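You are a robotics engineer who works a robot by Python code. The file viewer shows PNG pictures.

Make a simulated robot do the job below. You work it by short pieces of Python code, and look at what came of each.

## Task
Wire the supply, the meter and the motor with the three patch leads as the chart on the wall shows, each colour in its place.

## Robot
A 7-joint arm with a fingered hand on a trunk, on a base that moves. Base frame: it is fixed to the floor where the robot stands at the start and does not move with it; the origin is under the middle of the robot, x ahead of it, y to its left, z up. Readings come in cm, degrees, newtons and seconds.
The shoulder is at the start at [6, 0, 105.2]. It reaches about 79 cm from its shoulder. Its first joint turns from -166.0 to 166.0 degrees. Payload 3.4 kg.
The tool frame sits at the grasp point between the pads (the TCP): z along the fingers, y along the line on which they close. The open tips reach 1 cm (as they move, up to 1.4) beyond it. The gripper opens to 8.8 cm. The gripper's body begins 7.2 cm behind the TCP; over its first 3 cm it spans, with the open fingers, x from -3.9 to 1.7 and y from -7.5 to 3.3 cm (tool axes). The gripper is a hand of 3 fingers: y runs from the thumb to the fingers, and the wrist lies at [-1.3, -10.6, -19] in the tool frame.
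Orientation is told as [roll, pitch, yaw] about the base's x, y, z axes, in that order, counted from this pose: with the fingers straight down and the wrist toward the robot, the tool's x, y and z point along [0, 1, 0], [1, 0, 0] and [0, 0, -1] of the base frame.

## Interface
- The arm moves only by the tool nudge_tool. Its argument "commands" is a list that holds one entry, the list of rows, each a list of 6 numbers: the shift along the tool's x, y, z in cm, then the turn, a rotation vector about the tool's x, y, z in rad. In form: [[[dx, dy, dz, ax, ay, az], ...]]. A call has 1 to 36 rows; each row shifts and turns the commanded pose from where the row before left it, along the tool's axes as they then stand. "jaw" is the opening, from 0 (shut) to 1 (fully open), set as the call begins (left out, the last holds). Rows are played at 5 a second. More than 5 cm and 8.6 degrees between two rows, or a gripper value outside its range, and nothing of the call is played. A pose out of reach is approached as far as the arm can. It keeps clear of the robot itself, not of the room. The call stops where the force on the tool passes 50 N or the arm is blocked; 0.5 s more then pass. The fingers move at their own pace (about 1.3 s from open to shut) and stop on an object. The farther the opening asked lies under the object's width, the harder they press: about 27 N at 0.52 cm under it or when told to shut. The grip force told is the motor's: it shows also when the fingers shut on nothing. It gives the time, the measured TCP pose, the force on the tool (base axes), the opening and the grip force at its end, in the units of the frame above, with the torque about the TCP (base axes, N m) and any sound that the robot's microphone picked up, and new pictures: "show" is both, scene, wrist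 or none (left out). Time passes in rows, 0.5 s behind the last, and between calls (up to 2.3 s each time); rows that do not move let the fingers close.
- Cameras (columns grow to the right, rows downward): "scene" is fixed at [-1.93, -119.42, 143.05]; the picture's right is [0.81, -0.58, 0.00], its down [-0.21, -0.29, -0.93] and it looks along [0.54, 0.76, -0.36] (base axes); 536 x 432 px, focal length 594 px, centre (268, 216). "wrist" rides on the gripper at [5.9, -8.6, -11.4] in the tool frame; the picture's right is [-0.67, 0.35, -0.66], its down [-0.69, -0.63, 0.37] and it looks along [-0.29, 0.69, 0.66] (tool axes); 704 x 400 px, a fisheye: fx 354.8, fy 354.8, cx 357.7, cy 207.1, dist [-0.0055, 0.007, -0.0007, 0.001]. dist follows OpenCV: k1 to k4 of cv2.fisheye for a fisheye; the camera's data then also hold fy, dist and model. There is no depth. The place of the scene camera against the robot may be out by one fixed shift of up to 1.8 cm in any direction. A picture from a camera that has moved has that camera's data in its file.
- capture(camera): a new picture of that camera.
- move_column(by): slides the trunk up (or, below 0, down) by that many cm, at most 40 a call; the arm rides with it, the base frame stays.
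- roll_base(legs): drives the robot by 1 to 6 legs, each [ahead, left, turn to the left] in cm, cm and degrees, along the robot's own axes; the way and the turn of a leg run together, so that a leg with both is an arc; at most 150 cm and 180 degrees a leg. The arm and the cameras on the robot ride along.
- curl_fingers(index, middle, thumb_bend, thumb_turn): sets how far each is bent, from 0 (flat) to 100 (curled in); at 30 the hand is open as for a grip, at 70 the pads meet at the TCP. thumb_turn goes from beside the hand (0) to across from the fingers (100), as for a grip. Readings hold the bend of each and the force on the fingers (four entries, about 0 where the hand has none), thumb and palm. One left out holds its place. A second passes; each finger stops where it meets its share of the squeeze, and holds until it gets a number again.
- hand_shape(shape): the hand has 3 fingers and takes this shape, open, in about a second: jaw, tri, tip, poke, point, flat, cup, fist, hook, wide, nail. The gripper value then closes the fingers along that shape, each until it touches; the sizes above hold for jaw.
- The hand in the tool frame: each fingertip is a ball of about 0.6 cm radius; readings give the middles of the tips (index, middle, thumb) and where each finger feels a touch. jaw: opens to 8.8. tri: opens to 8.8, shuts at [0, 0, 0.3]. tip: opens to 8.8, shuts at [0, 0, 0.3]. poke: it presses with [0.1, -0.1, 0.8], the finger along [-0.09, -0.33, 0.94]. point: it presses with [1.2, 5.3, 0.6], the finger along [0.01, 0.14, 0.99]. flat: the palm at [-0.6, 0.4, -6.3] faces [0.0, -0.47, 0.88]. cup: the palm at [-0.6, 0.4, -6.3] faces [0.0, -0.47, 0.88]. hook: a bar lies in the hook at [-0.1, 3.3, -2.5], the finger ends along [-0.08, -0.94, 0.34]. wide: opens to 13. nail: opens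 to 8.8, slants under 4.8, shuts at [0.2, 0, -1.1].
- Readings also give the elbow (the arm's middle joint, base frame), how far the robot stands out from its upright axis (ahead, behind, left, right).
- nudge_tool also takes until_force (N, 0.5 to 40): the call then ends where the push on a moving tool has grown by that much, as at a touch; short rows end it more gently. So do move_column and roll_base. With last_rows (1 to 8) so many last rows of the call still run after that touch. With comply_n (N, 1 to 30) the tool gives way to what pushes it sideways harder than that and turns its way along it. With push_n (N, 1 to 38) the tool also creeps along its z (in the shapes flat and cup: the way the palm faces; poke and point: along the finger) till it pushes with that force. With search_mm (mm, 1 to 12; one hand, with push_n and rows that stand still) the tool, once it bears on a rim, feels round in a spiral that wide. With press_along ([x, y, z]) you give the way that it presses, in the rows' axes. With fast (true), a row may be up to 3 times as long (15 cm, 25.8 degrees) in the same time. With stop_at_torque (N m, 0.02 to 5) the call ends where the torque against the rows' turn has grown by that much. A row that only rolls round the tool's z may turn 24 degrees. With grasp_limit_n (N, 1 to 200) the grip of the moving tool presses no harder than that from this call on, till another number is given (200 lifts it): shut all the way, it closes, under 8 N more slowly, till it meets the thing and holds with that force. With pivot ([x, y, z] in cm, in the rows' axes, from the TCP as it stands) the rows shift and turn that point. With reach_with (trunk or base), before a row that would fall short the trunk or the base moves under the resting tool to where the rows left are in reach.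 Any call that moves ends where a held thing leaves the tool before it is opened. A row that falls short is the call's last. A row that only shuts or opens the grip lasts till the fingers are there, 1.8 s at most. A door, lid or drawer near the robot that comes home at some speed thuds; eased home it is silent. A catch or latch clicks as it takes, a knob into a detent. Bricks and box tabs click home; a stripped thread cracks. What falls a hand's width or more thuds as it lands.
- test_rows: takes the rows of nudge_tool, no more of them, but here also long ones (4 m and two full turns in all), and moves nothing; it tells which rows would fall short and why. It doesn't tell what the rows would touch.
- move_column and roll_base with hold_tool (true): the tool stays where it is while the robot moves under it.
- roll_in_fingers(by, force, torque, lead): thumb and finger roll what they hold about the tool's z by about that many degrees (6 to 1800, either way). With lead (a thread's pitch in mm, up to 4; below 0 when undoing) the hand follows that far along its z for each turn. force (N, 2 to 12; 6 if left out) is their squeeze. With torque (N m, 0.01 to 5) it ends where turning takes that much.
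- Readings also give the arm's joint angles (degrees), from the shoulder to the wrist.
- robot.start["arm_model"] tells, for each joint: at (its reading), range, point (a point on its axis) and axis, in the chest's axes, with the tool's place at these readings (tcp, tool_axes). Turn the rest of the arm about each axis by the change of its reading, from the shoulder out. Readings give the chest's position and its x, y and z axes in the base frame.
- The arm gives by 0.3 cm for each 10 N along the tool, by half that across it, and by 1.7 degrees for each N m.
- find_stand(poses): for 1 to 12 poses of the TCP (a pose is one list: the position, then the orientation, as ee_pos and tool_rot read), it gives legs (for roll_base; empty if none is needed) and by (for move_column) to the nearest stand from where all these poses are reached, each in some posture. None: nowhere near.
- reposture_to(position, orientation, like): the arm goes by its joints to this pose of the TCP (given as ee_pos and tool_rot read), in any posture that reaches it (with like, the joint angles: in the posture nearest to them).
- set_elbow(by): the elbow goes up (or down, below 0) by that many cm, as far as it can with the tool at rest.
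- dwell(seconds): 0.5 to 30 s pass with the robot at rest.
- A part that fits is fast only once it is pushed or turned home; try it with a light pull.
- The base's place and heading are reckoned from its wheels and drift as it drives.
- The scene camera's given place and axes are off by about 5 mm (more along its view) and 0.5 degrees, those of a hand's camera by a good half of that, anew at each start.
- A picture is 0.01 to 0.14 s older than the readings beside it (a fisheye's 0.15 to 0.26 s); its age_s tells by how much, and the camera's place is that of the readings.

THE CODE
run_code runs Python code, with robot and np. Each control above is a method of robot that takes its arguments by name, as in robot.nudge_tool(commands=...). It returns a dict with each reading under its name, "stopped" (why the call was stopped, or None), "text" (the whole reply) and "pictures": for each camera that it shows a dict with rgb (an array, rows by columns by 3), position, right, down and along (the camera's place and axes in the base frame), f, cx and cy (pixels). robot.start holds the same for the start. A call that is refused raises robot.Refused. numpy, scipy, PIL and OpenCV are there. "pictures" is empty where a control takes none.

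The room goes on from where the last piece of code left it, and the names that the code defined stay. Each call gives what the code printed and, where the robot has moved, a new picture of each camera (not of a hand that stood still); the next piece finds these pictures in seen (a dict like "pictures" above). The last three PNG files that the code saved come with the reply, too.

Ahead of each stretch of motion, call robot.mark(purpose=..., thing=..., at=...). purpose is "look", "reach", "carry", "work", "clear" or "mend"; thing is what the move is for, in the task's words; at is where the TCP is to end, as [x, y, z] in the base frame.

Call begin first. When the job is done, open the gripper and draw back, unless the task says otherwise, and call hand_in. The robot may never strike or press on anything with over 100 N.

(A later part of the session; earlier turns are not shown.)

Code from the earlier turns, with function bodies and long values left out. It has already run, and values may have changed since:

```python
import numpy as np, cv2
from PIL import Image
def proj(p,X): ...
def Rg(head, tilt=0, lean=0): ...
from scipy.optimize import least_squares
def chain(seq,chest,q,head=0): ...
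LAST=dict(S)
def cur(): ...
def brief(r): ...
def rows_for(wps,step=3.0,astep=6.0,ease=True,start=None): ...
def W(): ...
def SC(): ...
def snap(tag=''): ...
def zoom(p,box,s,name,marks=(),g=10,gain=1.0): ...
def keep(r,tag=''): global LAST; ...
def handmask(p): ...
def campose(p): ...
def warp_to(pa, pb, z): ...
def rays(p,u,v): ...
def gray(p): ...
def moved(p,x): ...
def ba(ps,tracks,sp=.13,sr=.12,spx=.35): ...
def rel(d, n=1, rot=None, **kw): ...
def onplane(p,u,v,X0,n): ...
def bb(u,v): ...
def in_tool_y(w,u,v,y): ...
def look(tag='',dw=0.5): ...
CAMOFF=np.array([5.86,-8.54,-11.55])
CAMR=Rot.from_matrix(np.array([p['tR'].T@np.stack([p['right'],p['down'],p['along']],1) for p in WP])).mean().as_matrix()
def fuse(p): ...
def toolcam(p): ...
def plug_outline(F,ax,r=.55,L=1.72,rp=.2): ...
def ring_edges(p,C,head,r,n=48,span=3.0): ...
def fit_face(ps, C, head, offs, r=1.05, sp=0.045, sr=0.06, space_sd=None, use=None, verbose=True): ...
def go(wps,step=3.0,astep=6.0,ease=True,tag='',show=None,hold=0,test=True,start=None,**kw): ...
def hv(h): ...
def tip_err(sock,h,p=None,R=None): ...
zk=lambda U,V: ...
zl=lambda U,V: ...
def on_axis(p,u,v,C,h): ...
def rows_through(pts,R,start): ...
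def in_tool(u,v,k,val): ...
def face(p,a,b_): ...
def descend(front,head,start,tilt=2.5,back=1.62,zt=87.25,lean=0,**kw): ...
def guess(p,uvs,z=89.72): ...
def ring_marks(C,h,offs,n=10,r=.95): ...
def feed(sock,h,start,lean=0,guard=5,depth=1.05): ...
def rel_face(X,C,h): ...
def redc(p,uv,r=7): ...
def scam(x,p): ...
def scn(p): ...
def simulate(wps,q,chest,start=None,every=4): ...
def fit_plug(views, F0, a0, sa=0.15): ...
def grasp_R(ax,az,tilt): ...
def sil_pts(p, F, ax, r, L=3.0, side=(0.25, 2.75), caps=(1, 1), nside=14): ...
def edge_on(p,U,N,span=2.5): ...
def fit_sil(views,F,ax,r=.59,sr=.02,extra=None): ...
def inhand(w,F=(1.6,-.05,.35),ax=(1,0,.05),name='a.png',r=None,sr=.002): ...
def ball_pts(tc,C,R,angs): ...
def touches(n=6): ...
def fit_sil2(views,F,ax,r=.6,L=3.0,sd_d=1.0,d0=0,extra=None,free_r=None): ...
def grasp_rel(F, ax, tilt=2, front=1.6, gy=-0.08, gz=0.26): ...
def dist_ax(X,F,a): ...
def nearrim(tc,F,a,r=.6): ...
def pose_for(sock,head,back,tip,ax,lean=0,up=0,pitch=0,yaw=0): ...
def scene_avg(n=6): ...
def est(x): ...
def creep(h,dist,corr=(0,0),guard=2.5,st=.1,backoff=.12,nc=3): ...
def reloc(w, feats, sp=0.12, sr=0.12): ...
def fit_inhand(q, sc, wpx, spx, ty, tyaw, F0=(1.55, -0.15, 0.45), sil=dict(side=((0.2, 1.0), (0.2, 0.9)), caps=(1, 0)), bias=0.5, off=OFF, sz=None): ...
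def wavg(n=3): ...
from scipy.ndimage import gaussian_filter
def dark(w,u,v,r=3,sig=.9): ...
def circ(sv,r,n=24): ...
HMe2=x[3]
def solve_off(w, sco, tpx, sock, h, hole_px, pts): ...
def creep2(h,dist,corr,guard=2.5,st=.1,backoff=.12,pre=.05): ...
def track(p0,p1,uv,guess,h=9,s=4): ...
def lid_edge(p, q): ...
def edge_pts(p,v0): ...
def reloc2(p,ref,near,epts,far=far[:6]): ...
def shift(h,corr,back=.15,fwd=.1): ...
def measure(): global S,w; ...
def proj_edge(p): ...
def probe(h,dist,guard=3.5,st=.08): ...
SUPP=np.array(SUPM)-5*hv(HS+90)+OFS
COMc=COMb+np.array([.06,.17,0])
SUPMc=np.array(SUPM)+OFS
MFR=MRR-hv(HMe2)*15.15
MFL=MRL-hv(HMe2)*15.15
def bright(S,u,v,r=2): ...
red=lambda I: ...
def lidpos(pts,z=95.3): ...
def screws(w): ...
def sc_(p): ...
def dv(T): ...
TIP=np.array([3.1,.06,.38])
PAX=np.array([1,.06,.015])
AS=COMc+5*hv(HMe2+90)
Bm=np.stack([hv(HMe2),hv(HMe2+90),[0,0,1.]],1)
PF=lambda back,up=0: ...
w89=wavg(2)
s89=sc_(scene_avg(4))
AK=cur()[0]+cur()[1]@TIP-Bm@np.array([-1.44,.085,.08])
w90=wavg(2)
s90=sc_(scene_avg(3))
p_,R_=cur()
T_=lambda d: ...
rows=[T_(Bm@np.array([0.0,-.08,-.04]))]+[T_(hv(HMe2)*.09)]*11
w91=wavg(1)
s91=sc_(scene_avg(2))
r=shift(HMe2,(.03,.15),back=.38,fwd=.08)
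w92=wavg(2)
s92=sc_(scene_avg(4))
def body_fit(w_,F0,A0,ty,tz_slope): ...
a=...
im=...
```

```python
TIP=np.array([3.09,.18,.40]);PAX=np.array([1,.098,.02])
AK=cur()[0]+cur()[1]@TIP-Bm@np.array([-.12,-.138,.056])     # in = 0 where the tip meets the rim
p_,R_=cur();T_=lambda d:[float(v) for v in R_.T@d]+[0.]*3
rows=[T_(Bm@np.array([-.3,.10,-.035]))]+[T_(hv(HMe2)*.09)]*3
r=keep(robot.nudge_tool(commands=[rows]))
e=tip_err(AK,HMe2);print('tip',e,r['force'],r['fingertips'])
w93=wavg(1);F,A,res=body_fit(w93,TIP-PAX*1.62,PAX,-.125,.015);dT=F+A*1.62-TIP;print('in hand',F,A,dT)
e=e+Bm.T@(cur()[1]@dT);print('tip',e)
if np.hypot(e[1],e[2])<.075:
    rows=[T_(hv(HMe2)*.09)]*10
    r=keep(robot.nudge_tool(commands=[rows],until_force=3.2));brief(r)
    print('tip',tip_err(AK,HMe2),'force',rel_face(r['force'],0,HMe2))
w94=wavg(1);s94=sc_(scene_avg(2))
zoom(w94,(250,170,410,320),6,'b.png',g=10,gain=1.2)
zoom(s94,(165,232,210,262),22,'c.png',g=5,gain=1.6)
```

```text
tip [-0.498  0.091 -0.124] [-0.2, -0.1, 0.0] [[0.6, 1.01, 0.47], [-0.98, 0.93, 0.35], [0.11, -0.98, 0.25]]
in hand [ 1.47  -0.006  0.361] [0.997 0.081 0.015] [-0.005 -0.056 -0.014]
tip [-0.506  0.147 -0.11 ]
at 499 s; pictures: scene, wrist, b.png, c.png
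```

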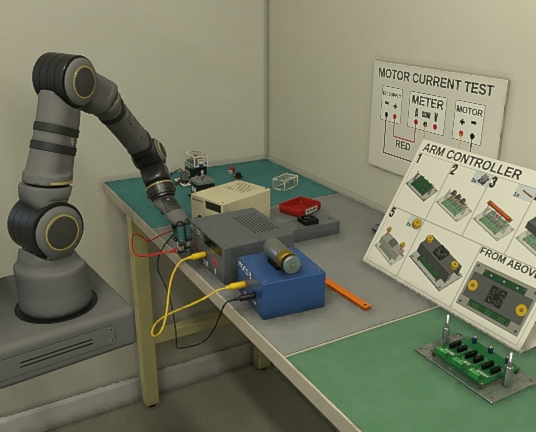

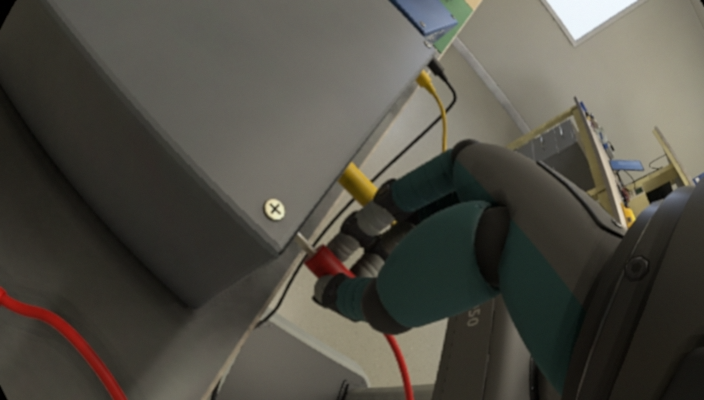

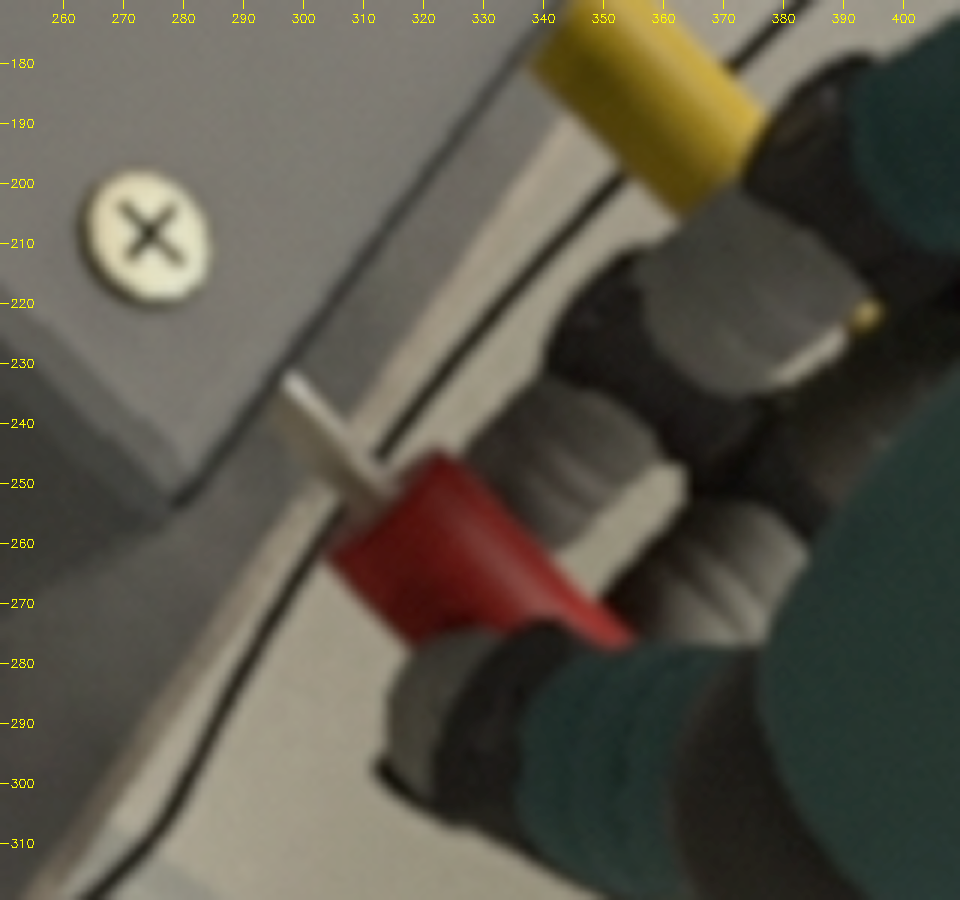

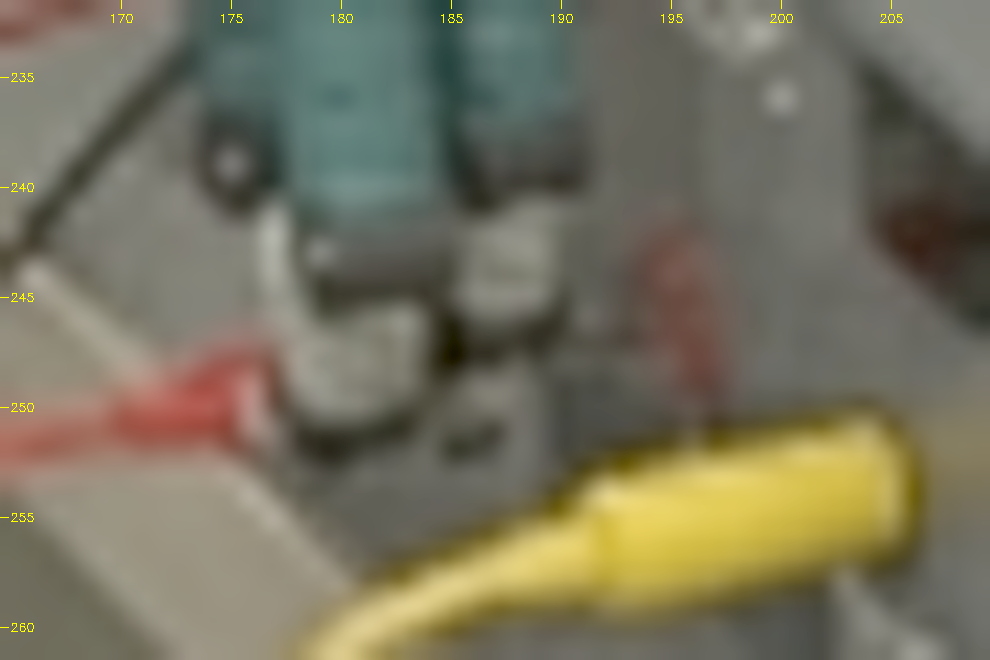

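```python
def look_A(w_,s_,guess=None):
    im=gaussian_filter(w_['rgb'].astype(float).mean(2),3);u0,v0=proj(w_,MFL).astype(int)
    sub=im[v0-30:v0+20,u0-25:u0+25];k=np.unravel_index(gaussian_filter(sub,4).argmax(),sub.shape);a=dark(w_,u0-25+k[1],v0-30+k[0],4,sig=1.3)
    mfr,qq=track(w92,w_,(430.0,47.0),np.array([430.,47.])+(a-[278.5,219.9])*.33,h=4,s=3)
    q_=reloc(w_,[(MFL,a,.5),(MFR,mfr,.8)]);F,A,res=body_fit(w_,TIP-PAX*1.62,PAX,-.125,.015)
    T=F+A*1.62;tip=rel_face(q_['tp']+q_['tR']@T,AS,HMe2)
    U,N=sil_pts(q_,COMc-hv(HMe2)*.1,hv(HMe2),.6,side=(1.7,2.4),caps=(0,0),nside=5);e_,wt=edge_on(q_,U,N,span=4);d_=((e_-U)*N).sum(1);yo=np.median((d_[:5]-d_[5:])/2)
    im=s_['rgb'].astype(float);L_=np.array([proj(s_,q_['tp']+q_['tR']@(F-A*d)) for d in (3,4.2)]);out=[]
    for x in range(int(L_[1,0]+2),int(L_[0,0]+2)):
        c_=np.clip(im[243:258,x,0]-im[243:258,x,1]-14,0,None);v=c_@np.arange(243,258)/c_.sum();out.append(v-(L_[0,1]+(x-L_[0,0])*(L_[1,1]-L_[0,1])/(L_[1,0]-L_[0,0])))
    pp=-.81*tip[1]+.58*tip[2]+yo*.047;aa=.58*tip[1]+.81*tip[2];a2=aa+(.82-np.mean(out))/4.4
    print('screws',a,mfr.round(1),'yaw %.3f'%A[1],'tip',tip,'yellow %.2f'%yo,'dv',np.round(out,2),'\n perp %.3f along %.3f / with scene %.3f'%(pp,aa,a2),' -> left %.3f up %.3f'%(-.81*pp+.58*a2,.58*pp+.81*a2),'| kin',rel_face(np.array(w_['tp'])+w_['tR']@T,AK,HMe2))
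    return q_,np.array([tip[0],-.81*pp+.58*a2,.58*pp+.81*a2])
for w_,s_ in ((w89,s89),(w90,s90),(w91,s91),(w92,s92),(w94,s94)): q_,e=look_A(w_,s_)
im=s94['rgb'].astype(float)
for x in range(189,198): print(x,' '.join('%3d/%3d'%(im[v,x].mean(),im[v,x,0]-im[v,x,1]) for v in range(242,251)))
```

```text
shift [-0.198  0.26  -0.086] turn [-0.066 -0.003  0.019] res [-0.108  0.307  0.506 -0.179]
screws [241.  178.4] [414.8  31.4] yaw 0.042 tip [-1.458  0.113  0.039] yellow 0.39 dv [0.56 0.51 0.51 0.57 0.58] 
 perp -0.051 along 0.097 / with scene 0.160  -> left 0.134 up 0.100 | kin [-1.238  0.185  0.079]
shift [-0.007  0.191 -0.043] turn [-0.057  0.007 -0.007] res [-0.196  0.144  0.539 -0.12 ]
screws [277.7 213.1] [428.6  44.7] yaw 0.041 tip [-0.234  0.103 -0.026] yellow 0.41 dv [0.47 0.43 0.45 0.48 0.45] 
 perp -0.079 along 0.039 / with scene 0.121  -> left 0.135 up 0.052 | kin [-0.213  0.224 -0.029]
shift [ 0.114  0.175 -0.022] turn [-0.064  0.017  0.013] res [-0.214  0.139  0.401 -0.464]
screws [285.5 226.3] [432.6  49. ] yaw 0.078 tip [ 0.106 -0.197 -0.119] yellow 0.27 dv [0.17 0.28 0.33 0.35 0.3 ] 
 perp 0.103 along -0.211 / with scene -0.090  -> left -0.136 up -0.013 | kin [ 0.006 -0.075 -0.142]
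shift [ 0.114  0.166 -0.075] turn [-0.04   0.018  0.032] res [-0.152  0.145  0.016 -0.409]
screws [278.5 219.9] [430.  47.] yaw 0.098 tip [-0.099 -0.199 -0.052] yellow 0.29 dv [-0.06  0.02  0.1   0.04 -0.03] 
 perp 0.144 along -0.158 / with scene 0.025  -> left -0.102 up 0.104 | kin [-0.2   -0.069 -0.022]
shift [0.144 0.187 0.019] turn [-0.083  0.018  0.018] res [-0.254  0.157  0.563 -0.68 ]
screws [274.4 208.5] [427.5  43.6] yaw 0.079 tip [-0.359 -0.004 -0.059] yellow 0.49 dv [0.28 0.3  0.33 0.37 0.33] 
 perp -0.008 along -0.050 / with scene 0.064  -> left 0.044 up 0.047 | kin [-0.487  0.103 -0.123]
189  88/  0  95/  0  80/  0  80/  1  31/  1  16/  2  33/  1  49/  0  53/  0
190  62/ -1  59/  1  54/  0  38/  1  24/  1  30/  2  45/  0  34/  1  32/ -1
191  52/  1  49/  0  49/  0  51/  0  58/  2  40/  2  47/  1  37/ -1  36/ -1
192  53/  1  52/  2  46/  2  48/  2  51/  4  39/  4  44/  2  36/  0  38/  0
193  55/  6  49/  8  40/  8  40/  8  39/  7  33/  7  50/  4  45/  1  39/  0
194  52/ 12  43/ 18  40/ 20  40/ 17  45/ 15  41/ 16  52/ 11  49/  6  40/  2
195  48/ 16  47/ 24  54/ 26  43/ 25  43/ 25  46/ 25  54/ 20  46/ 14  42/  8
196  47/ 12  56/ 20  53/ 23  44/ 25  48/ 26  42/ 28  42/ 28  38/ 21  45/ 12
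197  53/  5  57/ 10  57/ 13  52/ 16  52/ 20  48/ 22  46/ 24  38/ 18  36/ 11
at 499 s; pictures: none, as the robot has not moved
```

```python
robot.mark(purpose='work',thing='red plug into meter A',at=[float(v) for v in cur()[0]+hv(HMe2)*2.1])
p_,R_=cur();T_=lambda d:[float(v) for v in R_.T@d]+[0.]*3
rows=[T_(Bm@np.array([.09,0,-.012]))]*3+[T_(hv(HMe2)*.09)]*10
r=keep(robot.nudge_tool(commands=[rows],until_force=3.2));brief(r)
print('tip',tip_err(AK,HMe2),'force',rel_face(r['force'],0,HMe2))
w95=wavg(1);s95=sc_(scene_avg(2))
zoom(w95,(250,170,410,320),6,'b.png',g=10,gain=1.2)
zoom(s95,(165,232,210,262),22,'c.png',g=5,gain=1.6)
```

```text
{'stopped': "stopped in row 13: the force on the tool changed by as much as was asked; the commanded pose now lies on the row's line, as far along as the tool got", 't': 501.8, 'ee_pos': [53.55, -10.25, 90.04], 'tool_rot': [2.8, 0.1, -94.3], 'force': [-0.2, -0.2, 0.9], 'wrist_torque': [-0.05, 0.0, -0.03], 'finger_gap': 0.73, 'grasp_force': 11.4, 'finger forces': [5.8, 5.7, 0.0, 0.0, 11.0, 0.0], 'fingertips': [[0.6, 1.01, 0.47], [-0.98, 0.93, 0.35], [0.0, -0.99, 0.18]], 'joint angles': [-14.6, 11.6, 14.5, 123.5, -36.6, 70.6, 145.0]}
  > touch: [[0.65, 0.75, 0.4], [-1.0, 0.56, 0.39], [0.03, -0.59, 0.23]]
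  > joints allow a turn about the tool's z of: [120.0, -50.0]
  > stopped in row 13: the force on the tool changed by as much as was asked; the commanded pose now lies on the row's line, as far along as the tool got
tip [ 0.561 -0.021 -0.034] force [-0.176 -0.221  0.9  ]
at 502 s; pictures: scene, wrist, b.png, c.png
```

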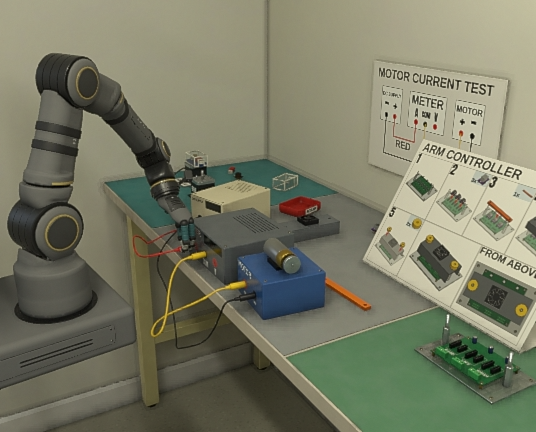

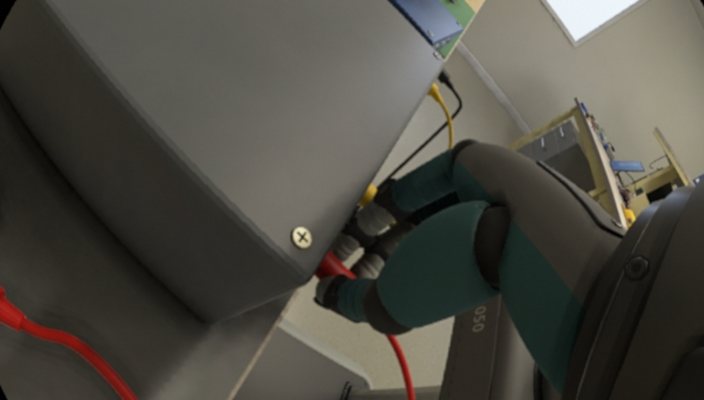

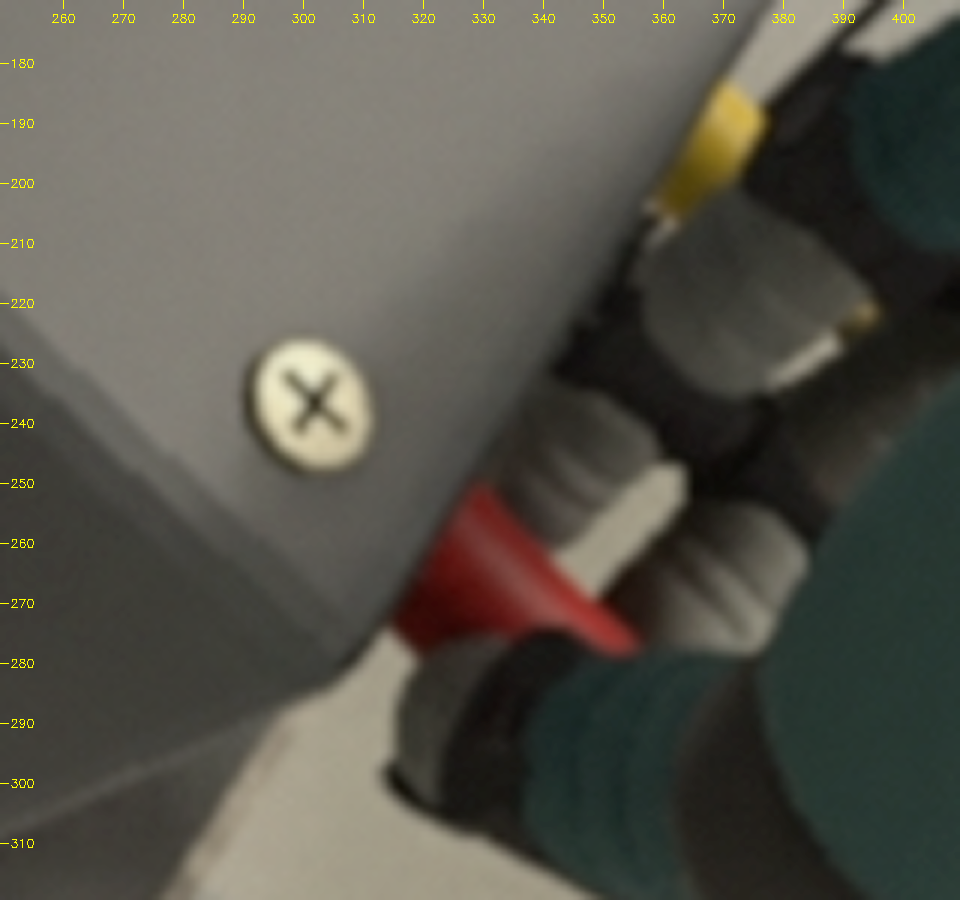

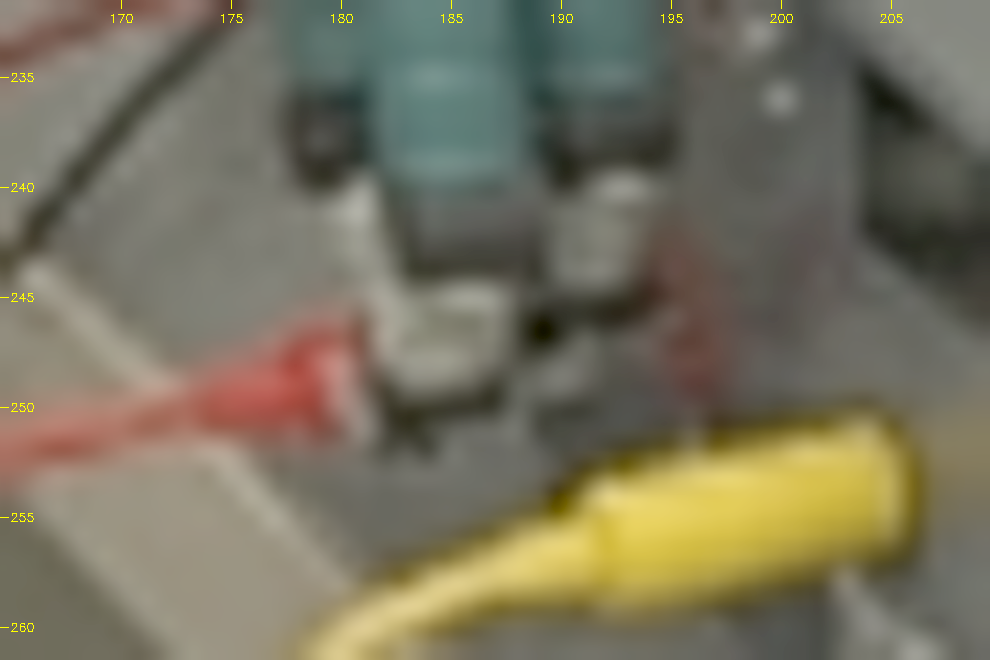

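```python
p0_=cur()[0]
r=rel(hv(HMe2)*1.85+hv(HMe2+90)*-.03,12,rot=np.array([0,0,-1.6])-hv(HMe2+90)*1.2,until_force=16,grasp_limit_n=22)
print('force',rel_face(r['force'],0,HMe2),'moved',rel_face(cur()[0],p0_,HMe2))
s96=sc_(scene_avg(3));zoom(s96,(165,232,210,262),22,'c.png',g=5,gain=1.6)
```

```text
{'stopped': None, 't': 504.8, 'ee_pos': [55.1, -10.46, 89.98], 'tool_rot': [4.1, -0.2, -95.8], 'force': [-12.0, 0.5, 3.3], 'wrist_torque': [-0.01, 0.01, 0.03], 'finger_gap': 0.59, 'grasp_force': 21.4, 'finger forces': [11.3, 11.0, 0.0, 0.0, 21.1, 0.1], 'fingertips': [[0.27, 0.8, 0.3], [-1.28, 0.88, 0.19], [-0.34, -0.82, 0.26]], 'joint angles': [-14.4, 14.1, 13.6, 120.4, -37.7, 71.1, 146.0]}
  > touch: [[0.25, 0.53, 0.31], [-1.34, 0.66, 0.32], [-0.35, -0.56, 0.17]]
  > joints allow a turn about the tool's z of: [120.0, -60.0]
  > heard: snap
force [-11.981  -0.842   3.3  ] moved [ 1.564 -0.036 -0.06 ]
at 505 s; pictures: scene, wrist, c.png
```

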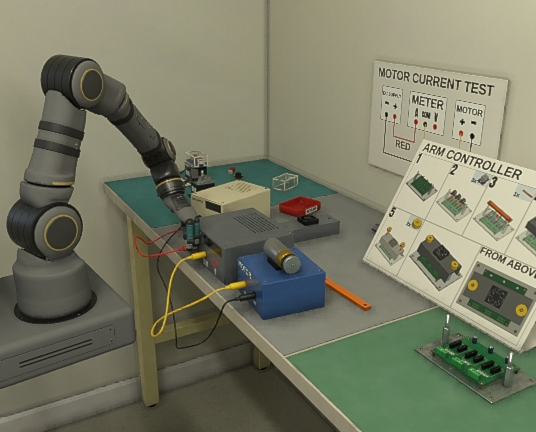

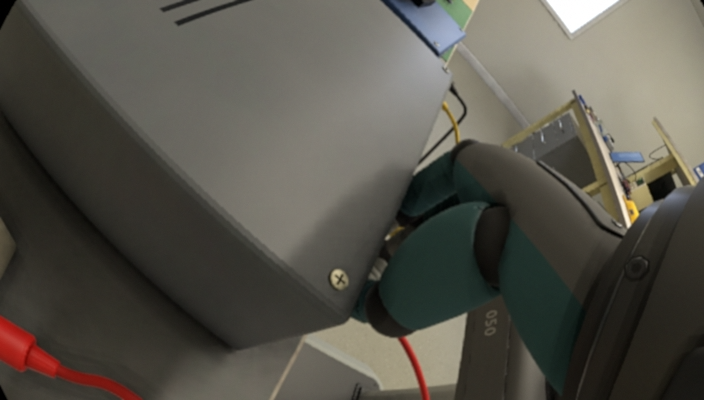

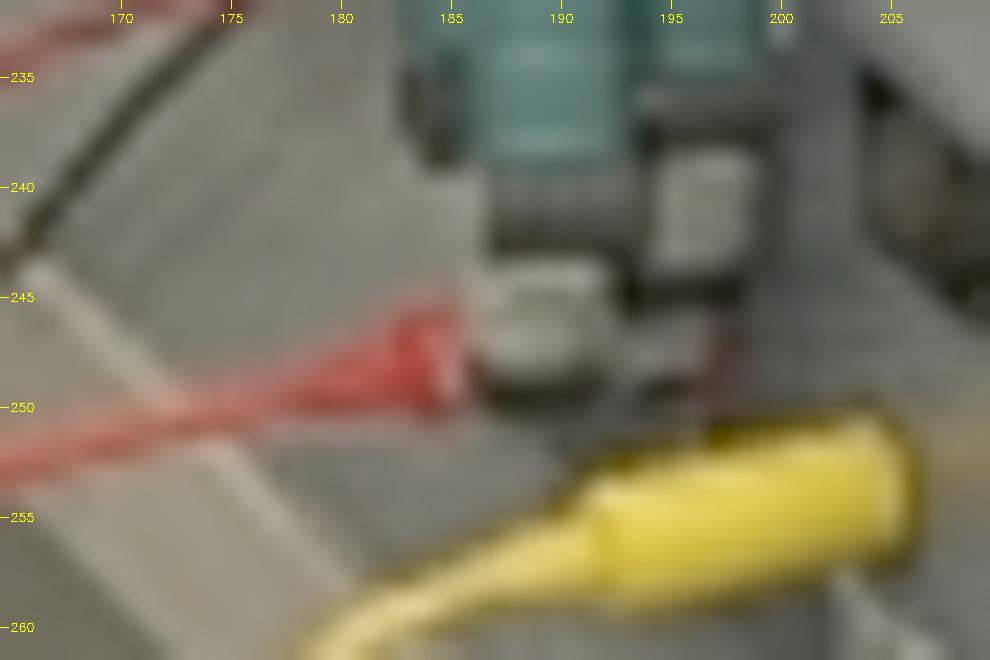

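```python
robot.mark(purpose='work',thing='light pull on the red plug in meter A',at=[float(v) for v in cur()[0]-hv(HMe2)*.4])
p0_=cur()[0]
r=rel(-hv(HMe2)*1.0,5,hold=2)
print('force',rel_face(r.get('mean force',r['force']),0,HMe2),'moved',rel_face(cur()[0],p0_,HMe2))
def camat(p,R):
    q=dict(w95);q['position']=np.array(p)+R@CAMOFF;q['right'],q['down'],q['along']=(R@CAMR).T;return q
for P,R_ in (((49,-8,104),Rg(10,15)),((49,-6,104),Rg(20,15)),((48,-6,103),Rg(25,18)),((50,-5,104),Rg(25,12))):
    c_=camat(P,R_);print(P,[proj(c_,X).round() for X in (SUPMc,SUPP,AS,COMc)],robot.test_rows(commands=[rows_for([(P,R_)],step=4)])['text'][:60])
```

```text
{'stopped': None, 't': 506.2, 'ee_pos': [54.8, -10.42, 90.11], 'tool_rot': [4.2, 0.0, -95.5], 'force': [6.4, -0.5, 2.8], 'wrist_torque': [-0.02, -0.05, 0.14], 'finger_gap': 0.62, 'grasp_force': 22.1, 'finger forces': [10.5, 10.3, 0.0, 0.1, 21.4, 0.0], 'fingertips': [[0.29, 0.91, 0.29], [-1.28, 0.88, 0.19], [-0.1, -0.91, 0.23]], 'joint angles': [-14.7, 13.0, 13.8, 121.7, -37.7, 70.6, 146.5]}
  > mean force: [6.49, -0.57, 3.24]
  > touch: [[0.3, 0.5, 0.26], [-1.26, 0.53, 0.24], [-0.1, -0.59, 0.31]]
  > joints allow a turn about the tool's z of: [120.0, -60.0]
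force [6.513 0.158 3.24 ] moved [-0.303  0.006  0.13 ]
(49, -8, 104) [array([ 12., 284.]), array([ 52., 240.]), array([217., 262.]), array([260., 232.])] every row is in reach
fingertips at the last pose, as now be
(49, -6, 104) [array([ 50., 233.]), array([ 96., 200.]), array([250., 246.]), array([294., 227.])] every row is in reach
fingertips at the last pose, as now be
(48, -6, 103) [array([ 64., 213.]), array([111., 185.]), array([260., 238.]), array([307., 222.])] every row is in reach
fingertips at the last pose, as now be
(50, -5, 104) [array([ 68., 212.]), array([117., 184.]), array([266., 246.]), array([312., 231.])] every row is in reach
fingertips at the last pose, as now be
at 506 s; pictures: scene, wrist
```

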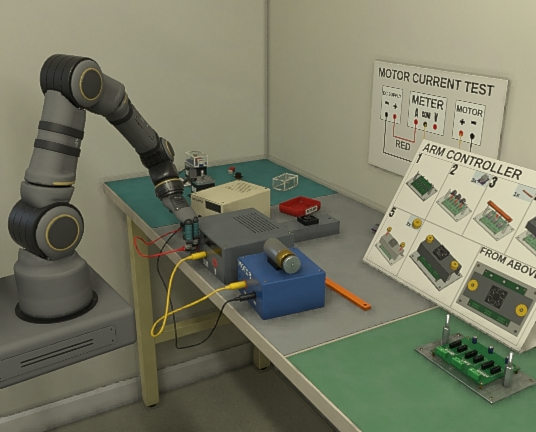

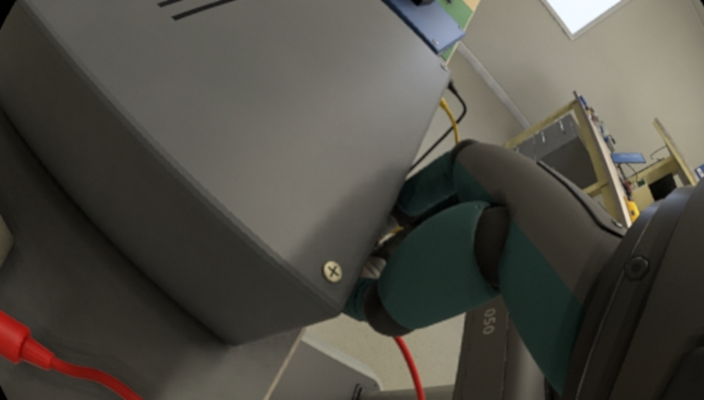

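```python
PE=np.array([48.5,-7,104.]);RE=Rg(14,14)
robot.mark(purpose='clear',thing='red plug in meter A',at=[float(v) for v in PE])
r=keep(robot.nudge_tool(commands=[[[0.]*6]],jaw=.33));print(r['force'],r['finger forces'])
p0_,R0_=cur()
r=go([(p0_+Bm@np.array([-.35,0,2.0]),None),(p0_+Bm@np.array([-1.8,.3,6.0]),Rg(-2,7)),(PE,RE)],step=1.7,astep=4,hold=1)
w97=wavg(3);s97=sc_(scene_avg(6))
zoom(w97,(0,0,704,400),2,'a.png',g=50)
zoom(w97,(0,150,330,330),4,'b.png',g=20,gain=1.3)
zoom(s97,(115,170,335,360),5,'c.png',g=20)
```

```text
[0.2, -0.7, -0.4] [0.0, 0.0, 0.1, 0.0, 0.0, 0.0]
{'stopped': None, 't': 512.2, 'ee_pos': [48.1, -6.79, 103.98], 'tool_rot': [13.8, 0.0, -76.2], 'force': [0.5, 0.4, -0.7], 'wrist_torque': [-0.02, -0.03, 0.02], 'finger_gap': 3.03, 'grasp_force': 0.0, 'finger forces': [0.0, 0.0, 0.0, 0.0, 0.1, 0.1], 'fingertips': [[0.51, 1.96, 0.23], [-0.87, 1.97, 0.32], [-0.1, -2.04, 0.17]], 'joint angles': [-21.9, -23.2, 19.2, 130.7, -31.9, 79.2, 128.5]}
  > joints allow a turn about the tool's z of: [70.0, -30.0]
at 512 s; pictures: scene, wrist, a.png, b.png, c.png
```

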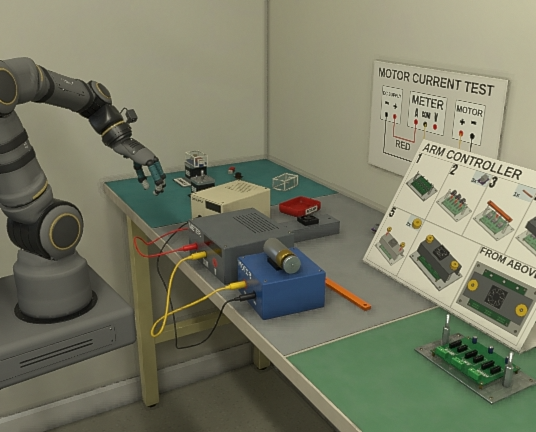

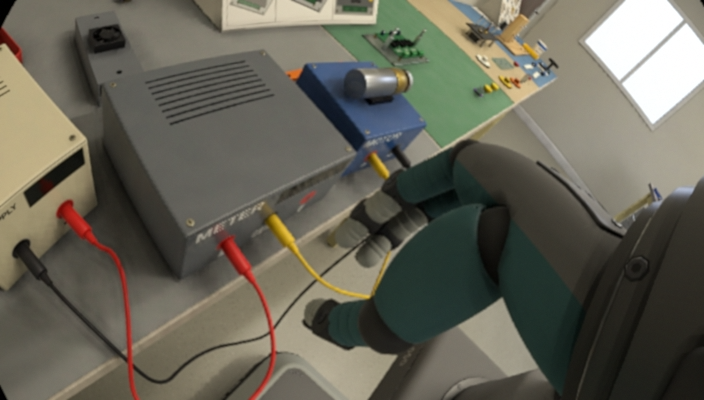

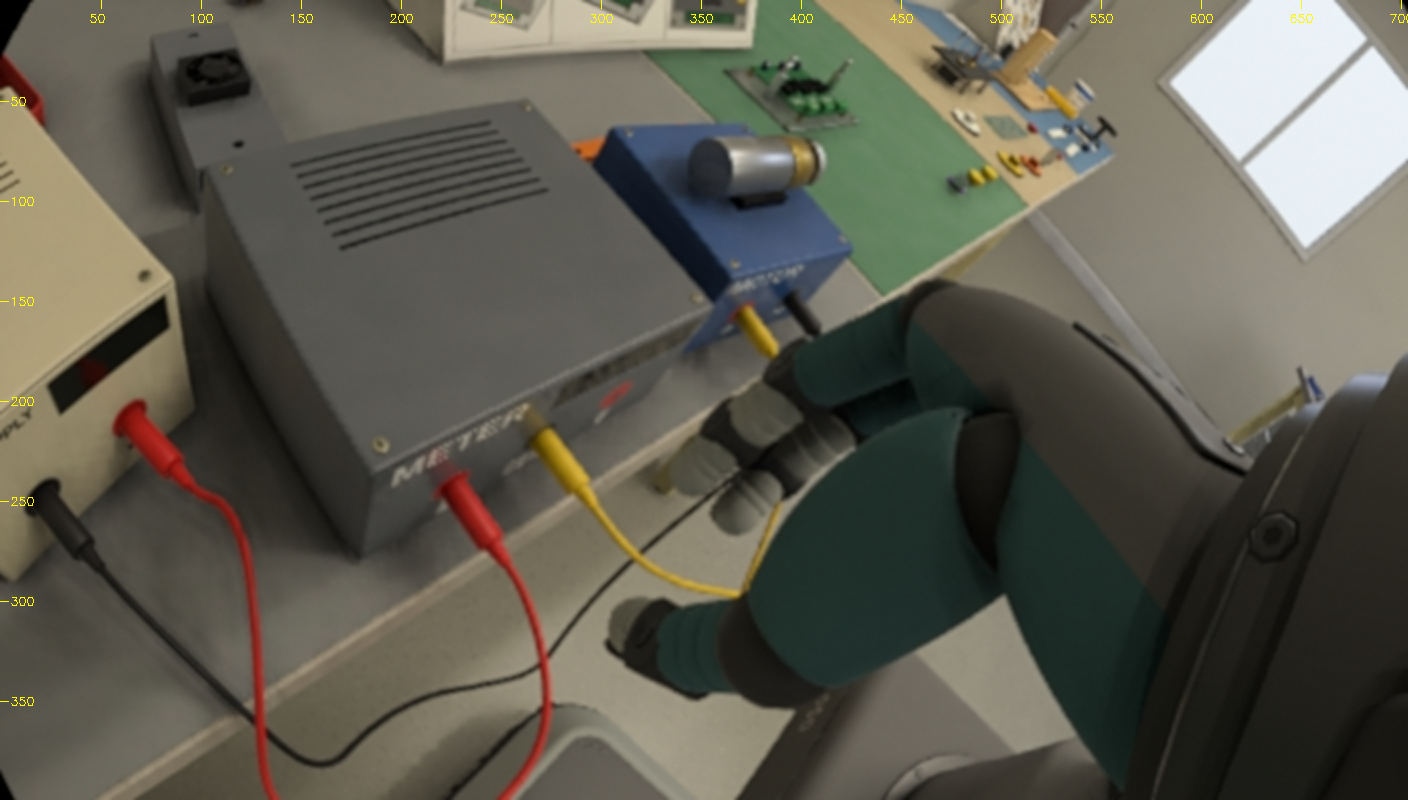

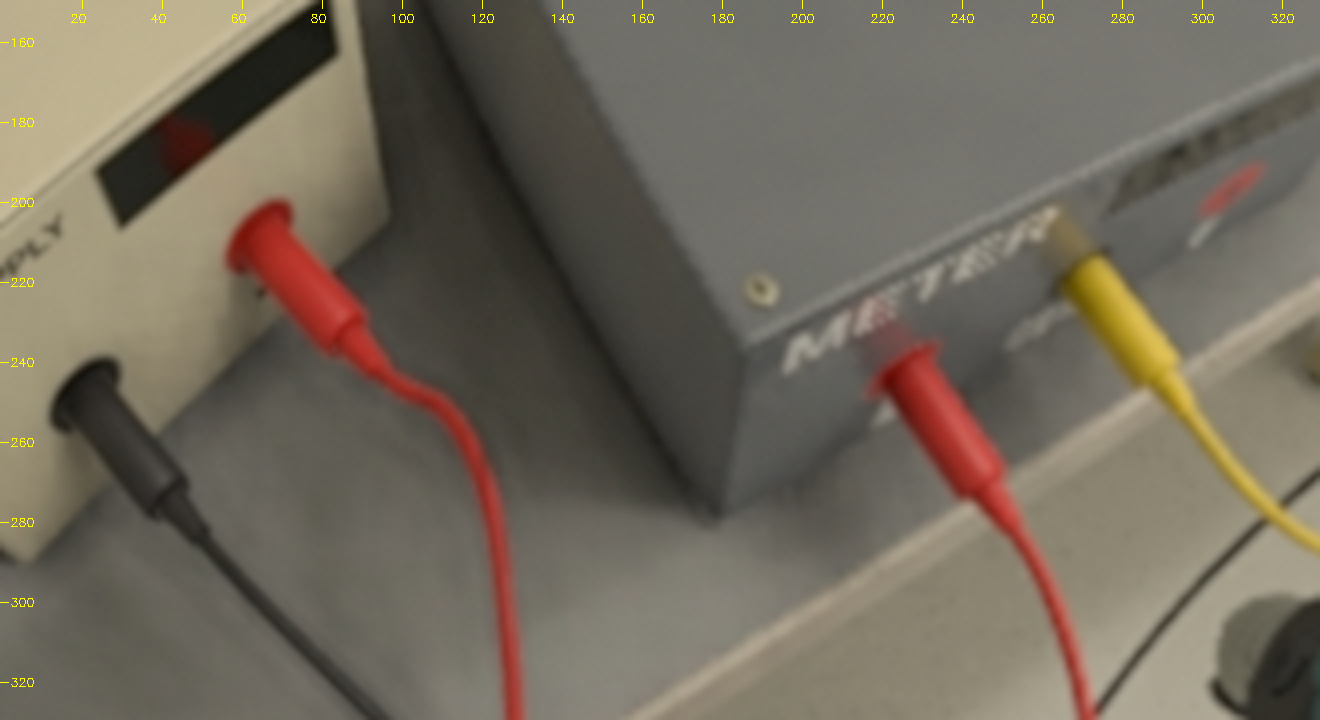

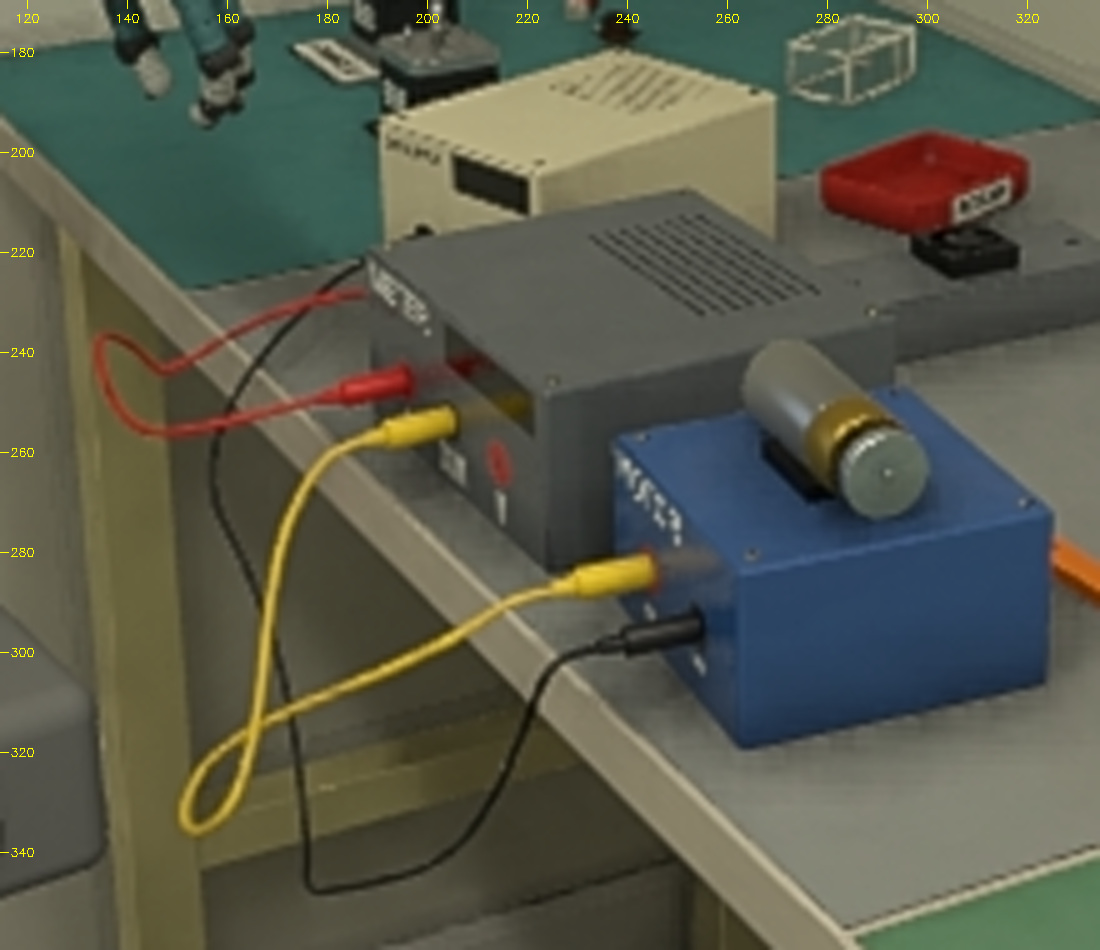

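```python
zoom(s97,(365,50,515,200),7,'a.png',g=50)
s0=robot.start['pictures']['scene']['rgb']
Image.fromarray(np.hstack([s0,s97['rgb']])).resize((1608,648),Image.BICUBIC).save('b.png')
d_=np.abs(gaussian_filter(s0.astype(float),(1,1,0))-gaussian_filter(s97['rgb'].astype(float),(1,1,0))).max(2)
Image.fromarray(np.clip(d_*4,0,255).astype('u1')).resize((1072,864)).save('c.png')
print(LAST['ee_pos'],LAST['finger_gap'],LAST['force'])
```

```text
[48.1, -6.79, 103.98] 3.03 [0.5, 0.4, -0.7]
at 512 s; pictures: a.png, b.png, c.png
```

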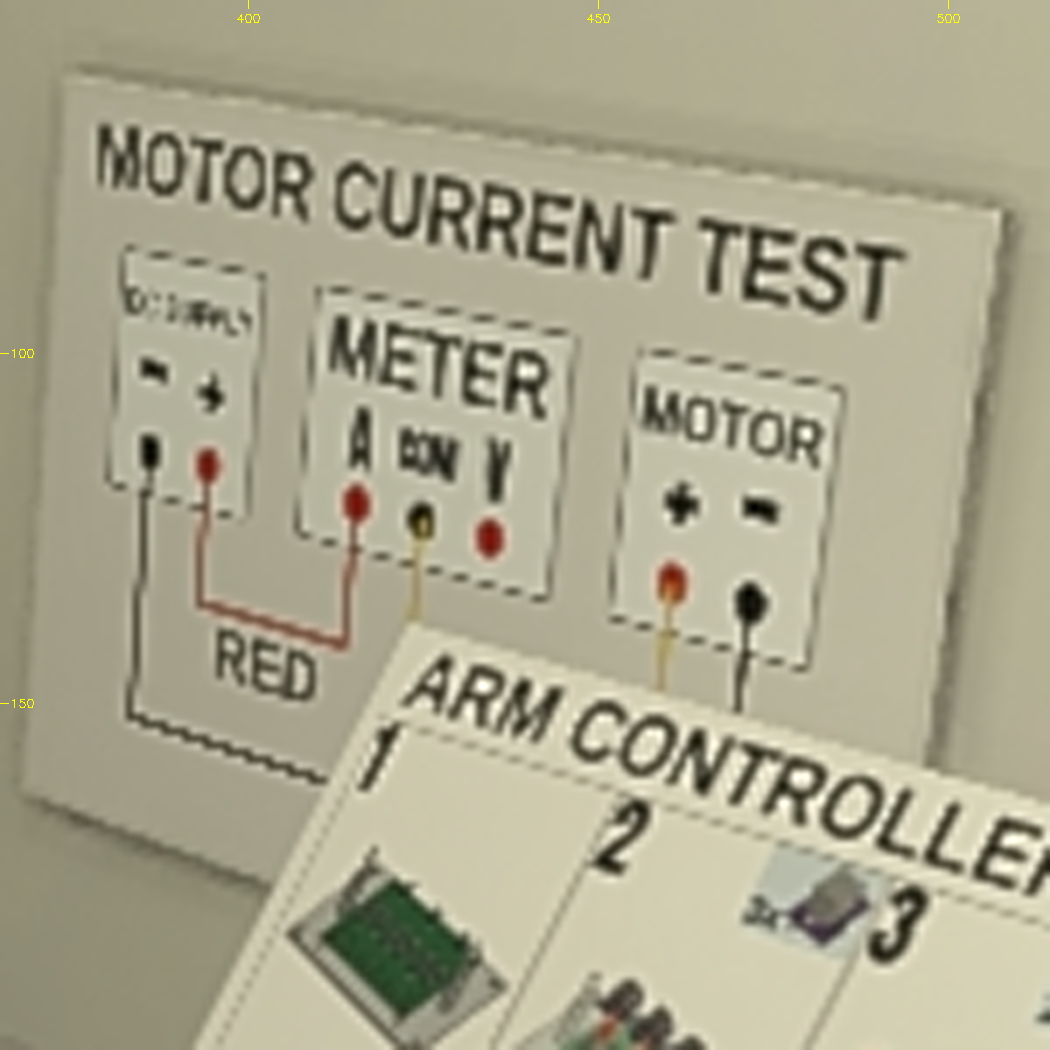

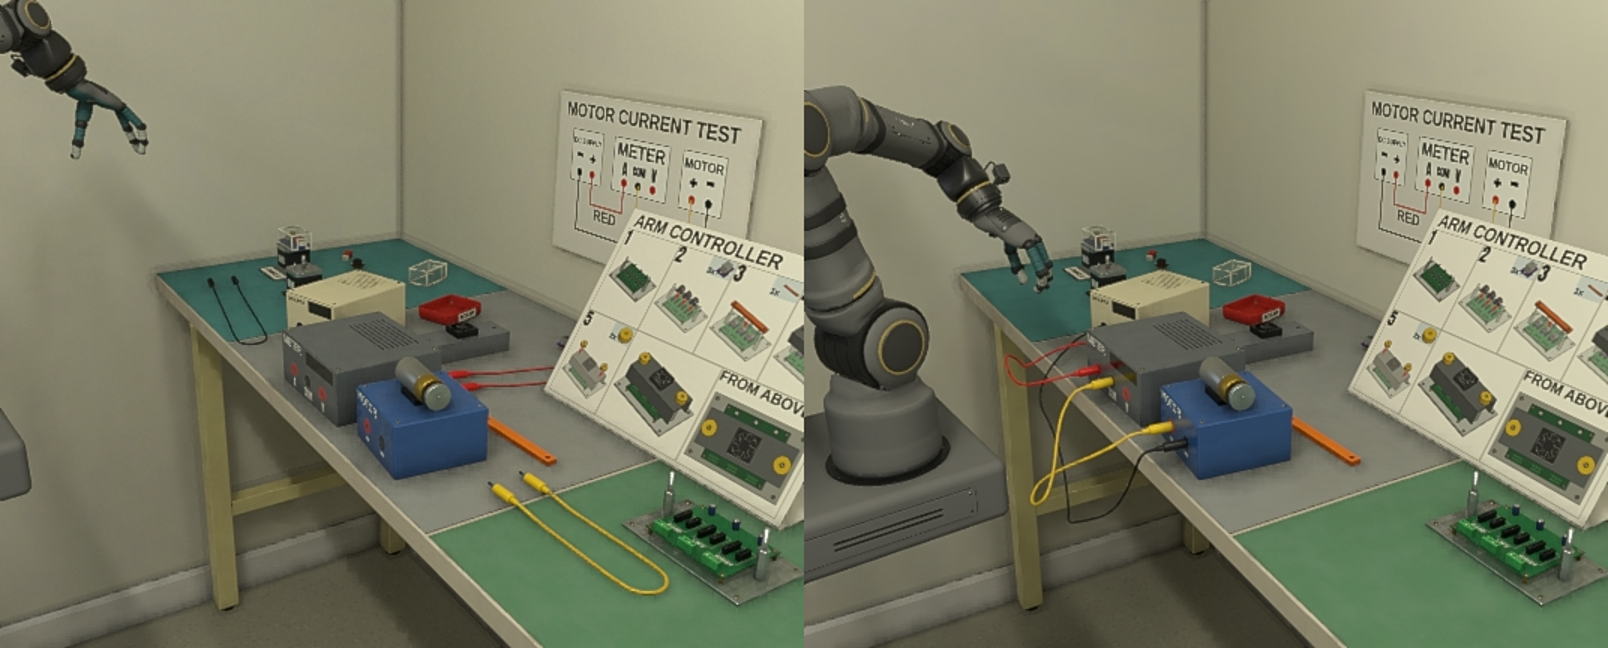

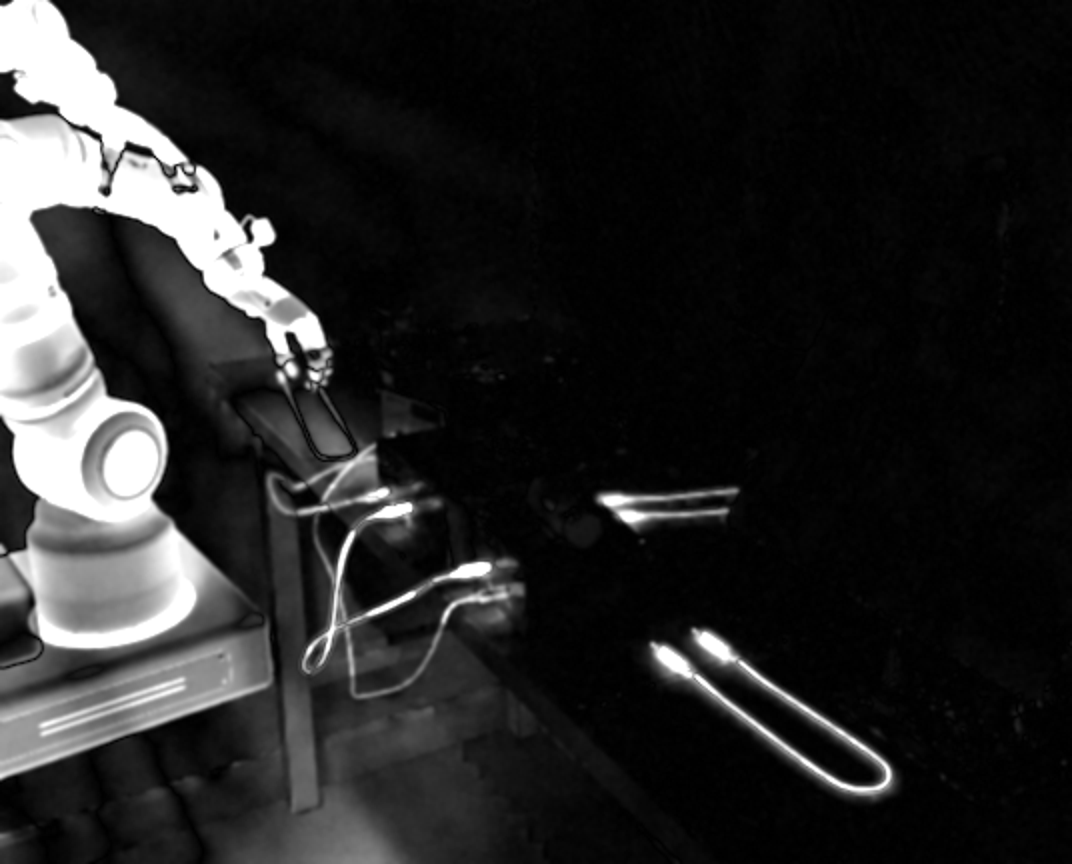

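Request:
hand_in()

```text
Handed in.
```

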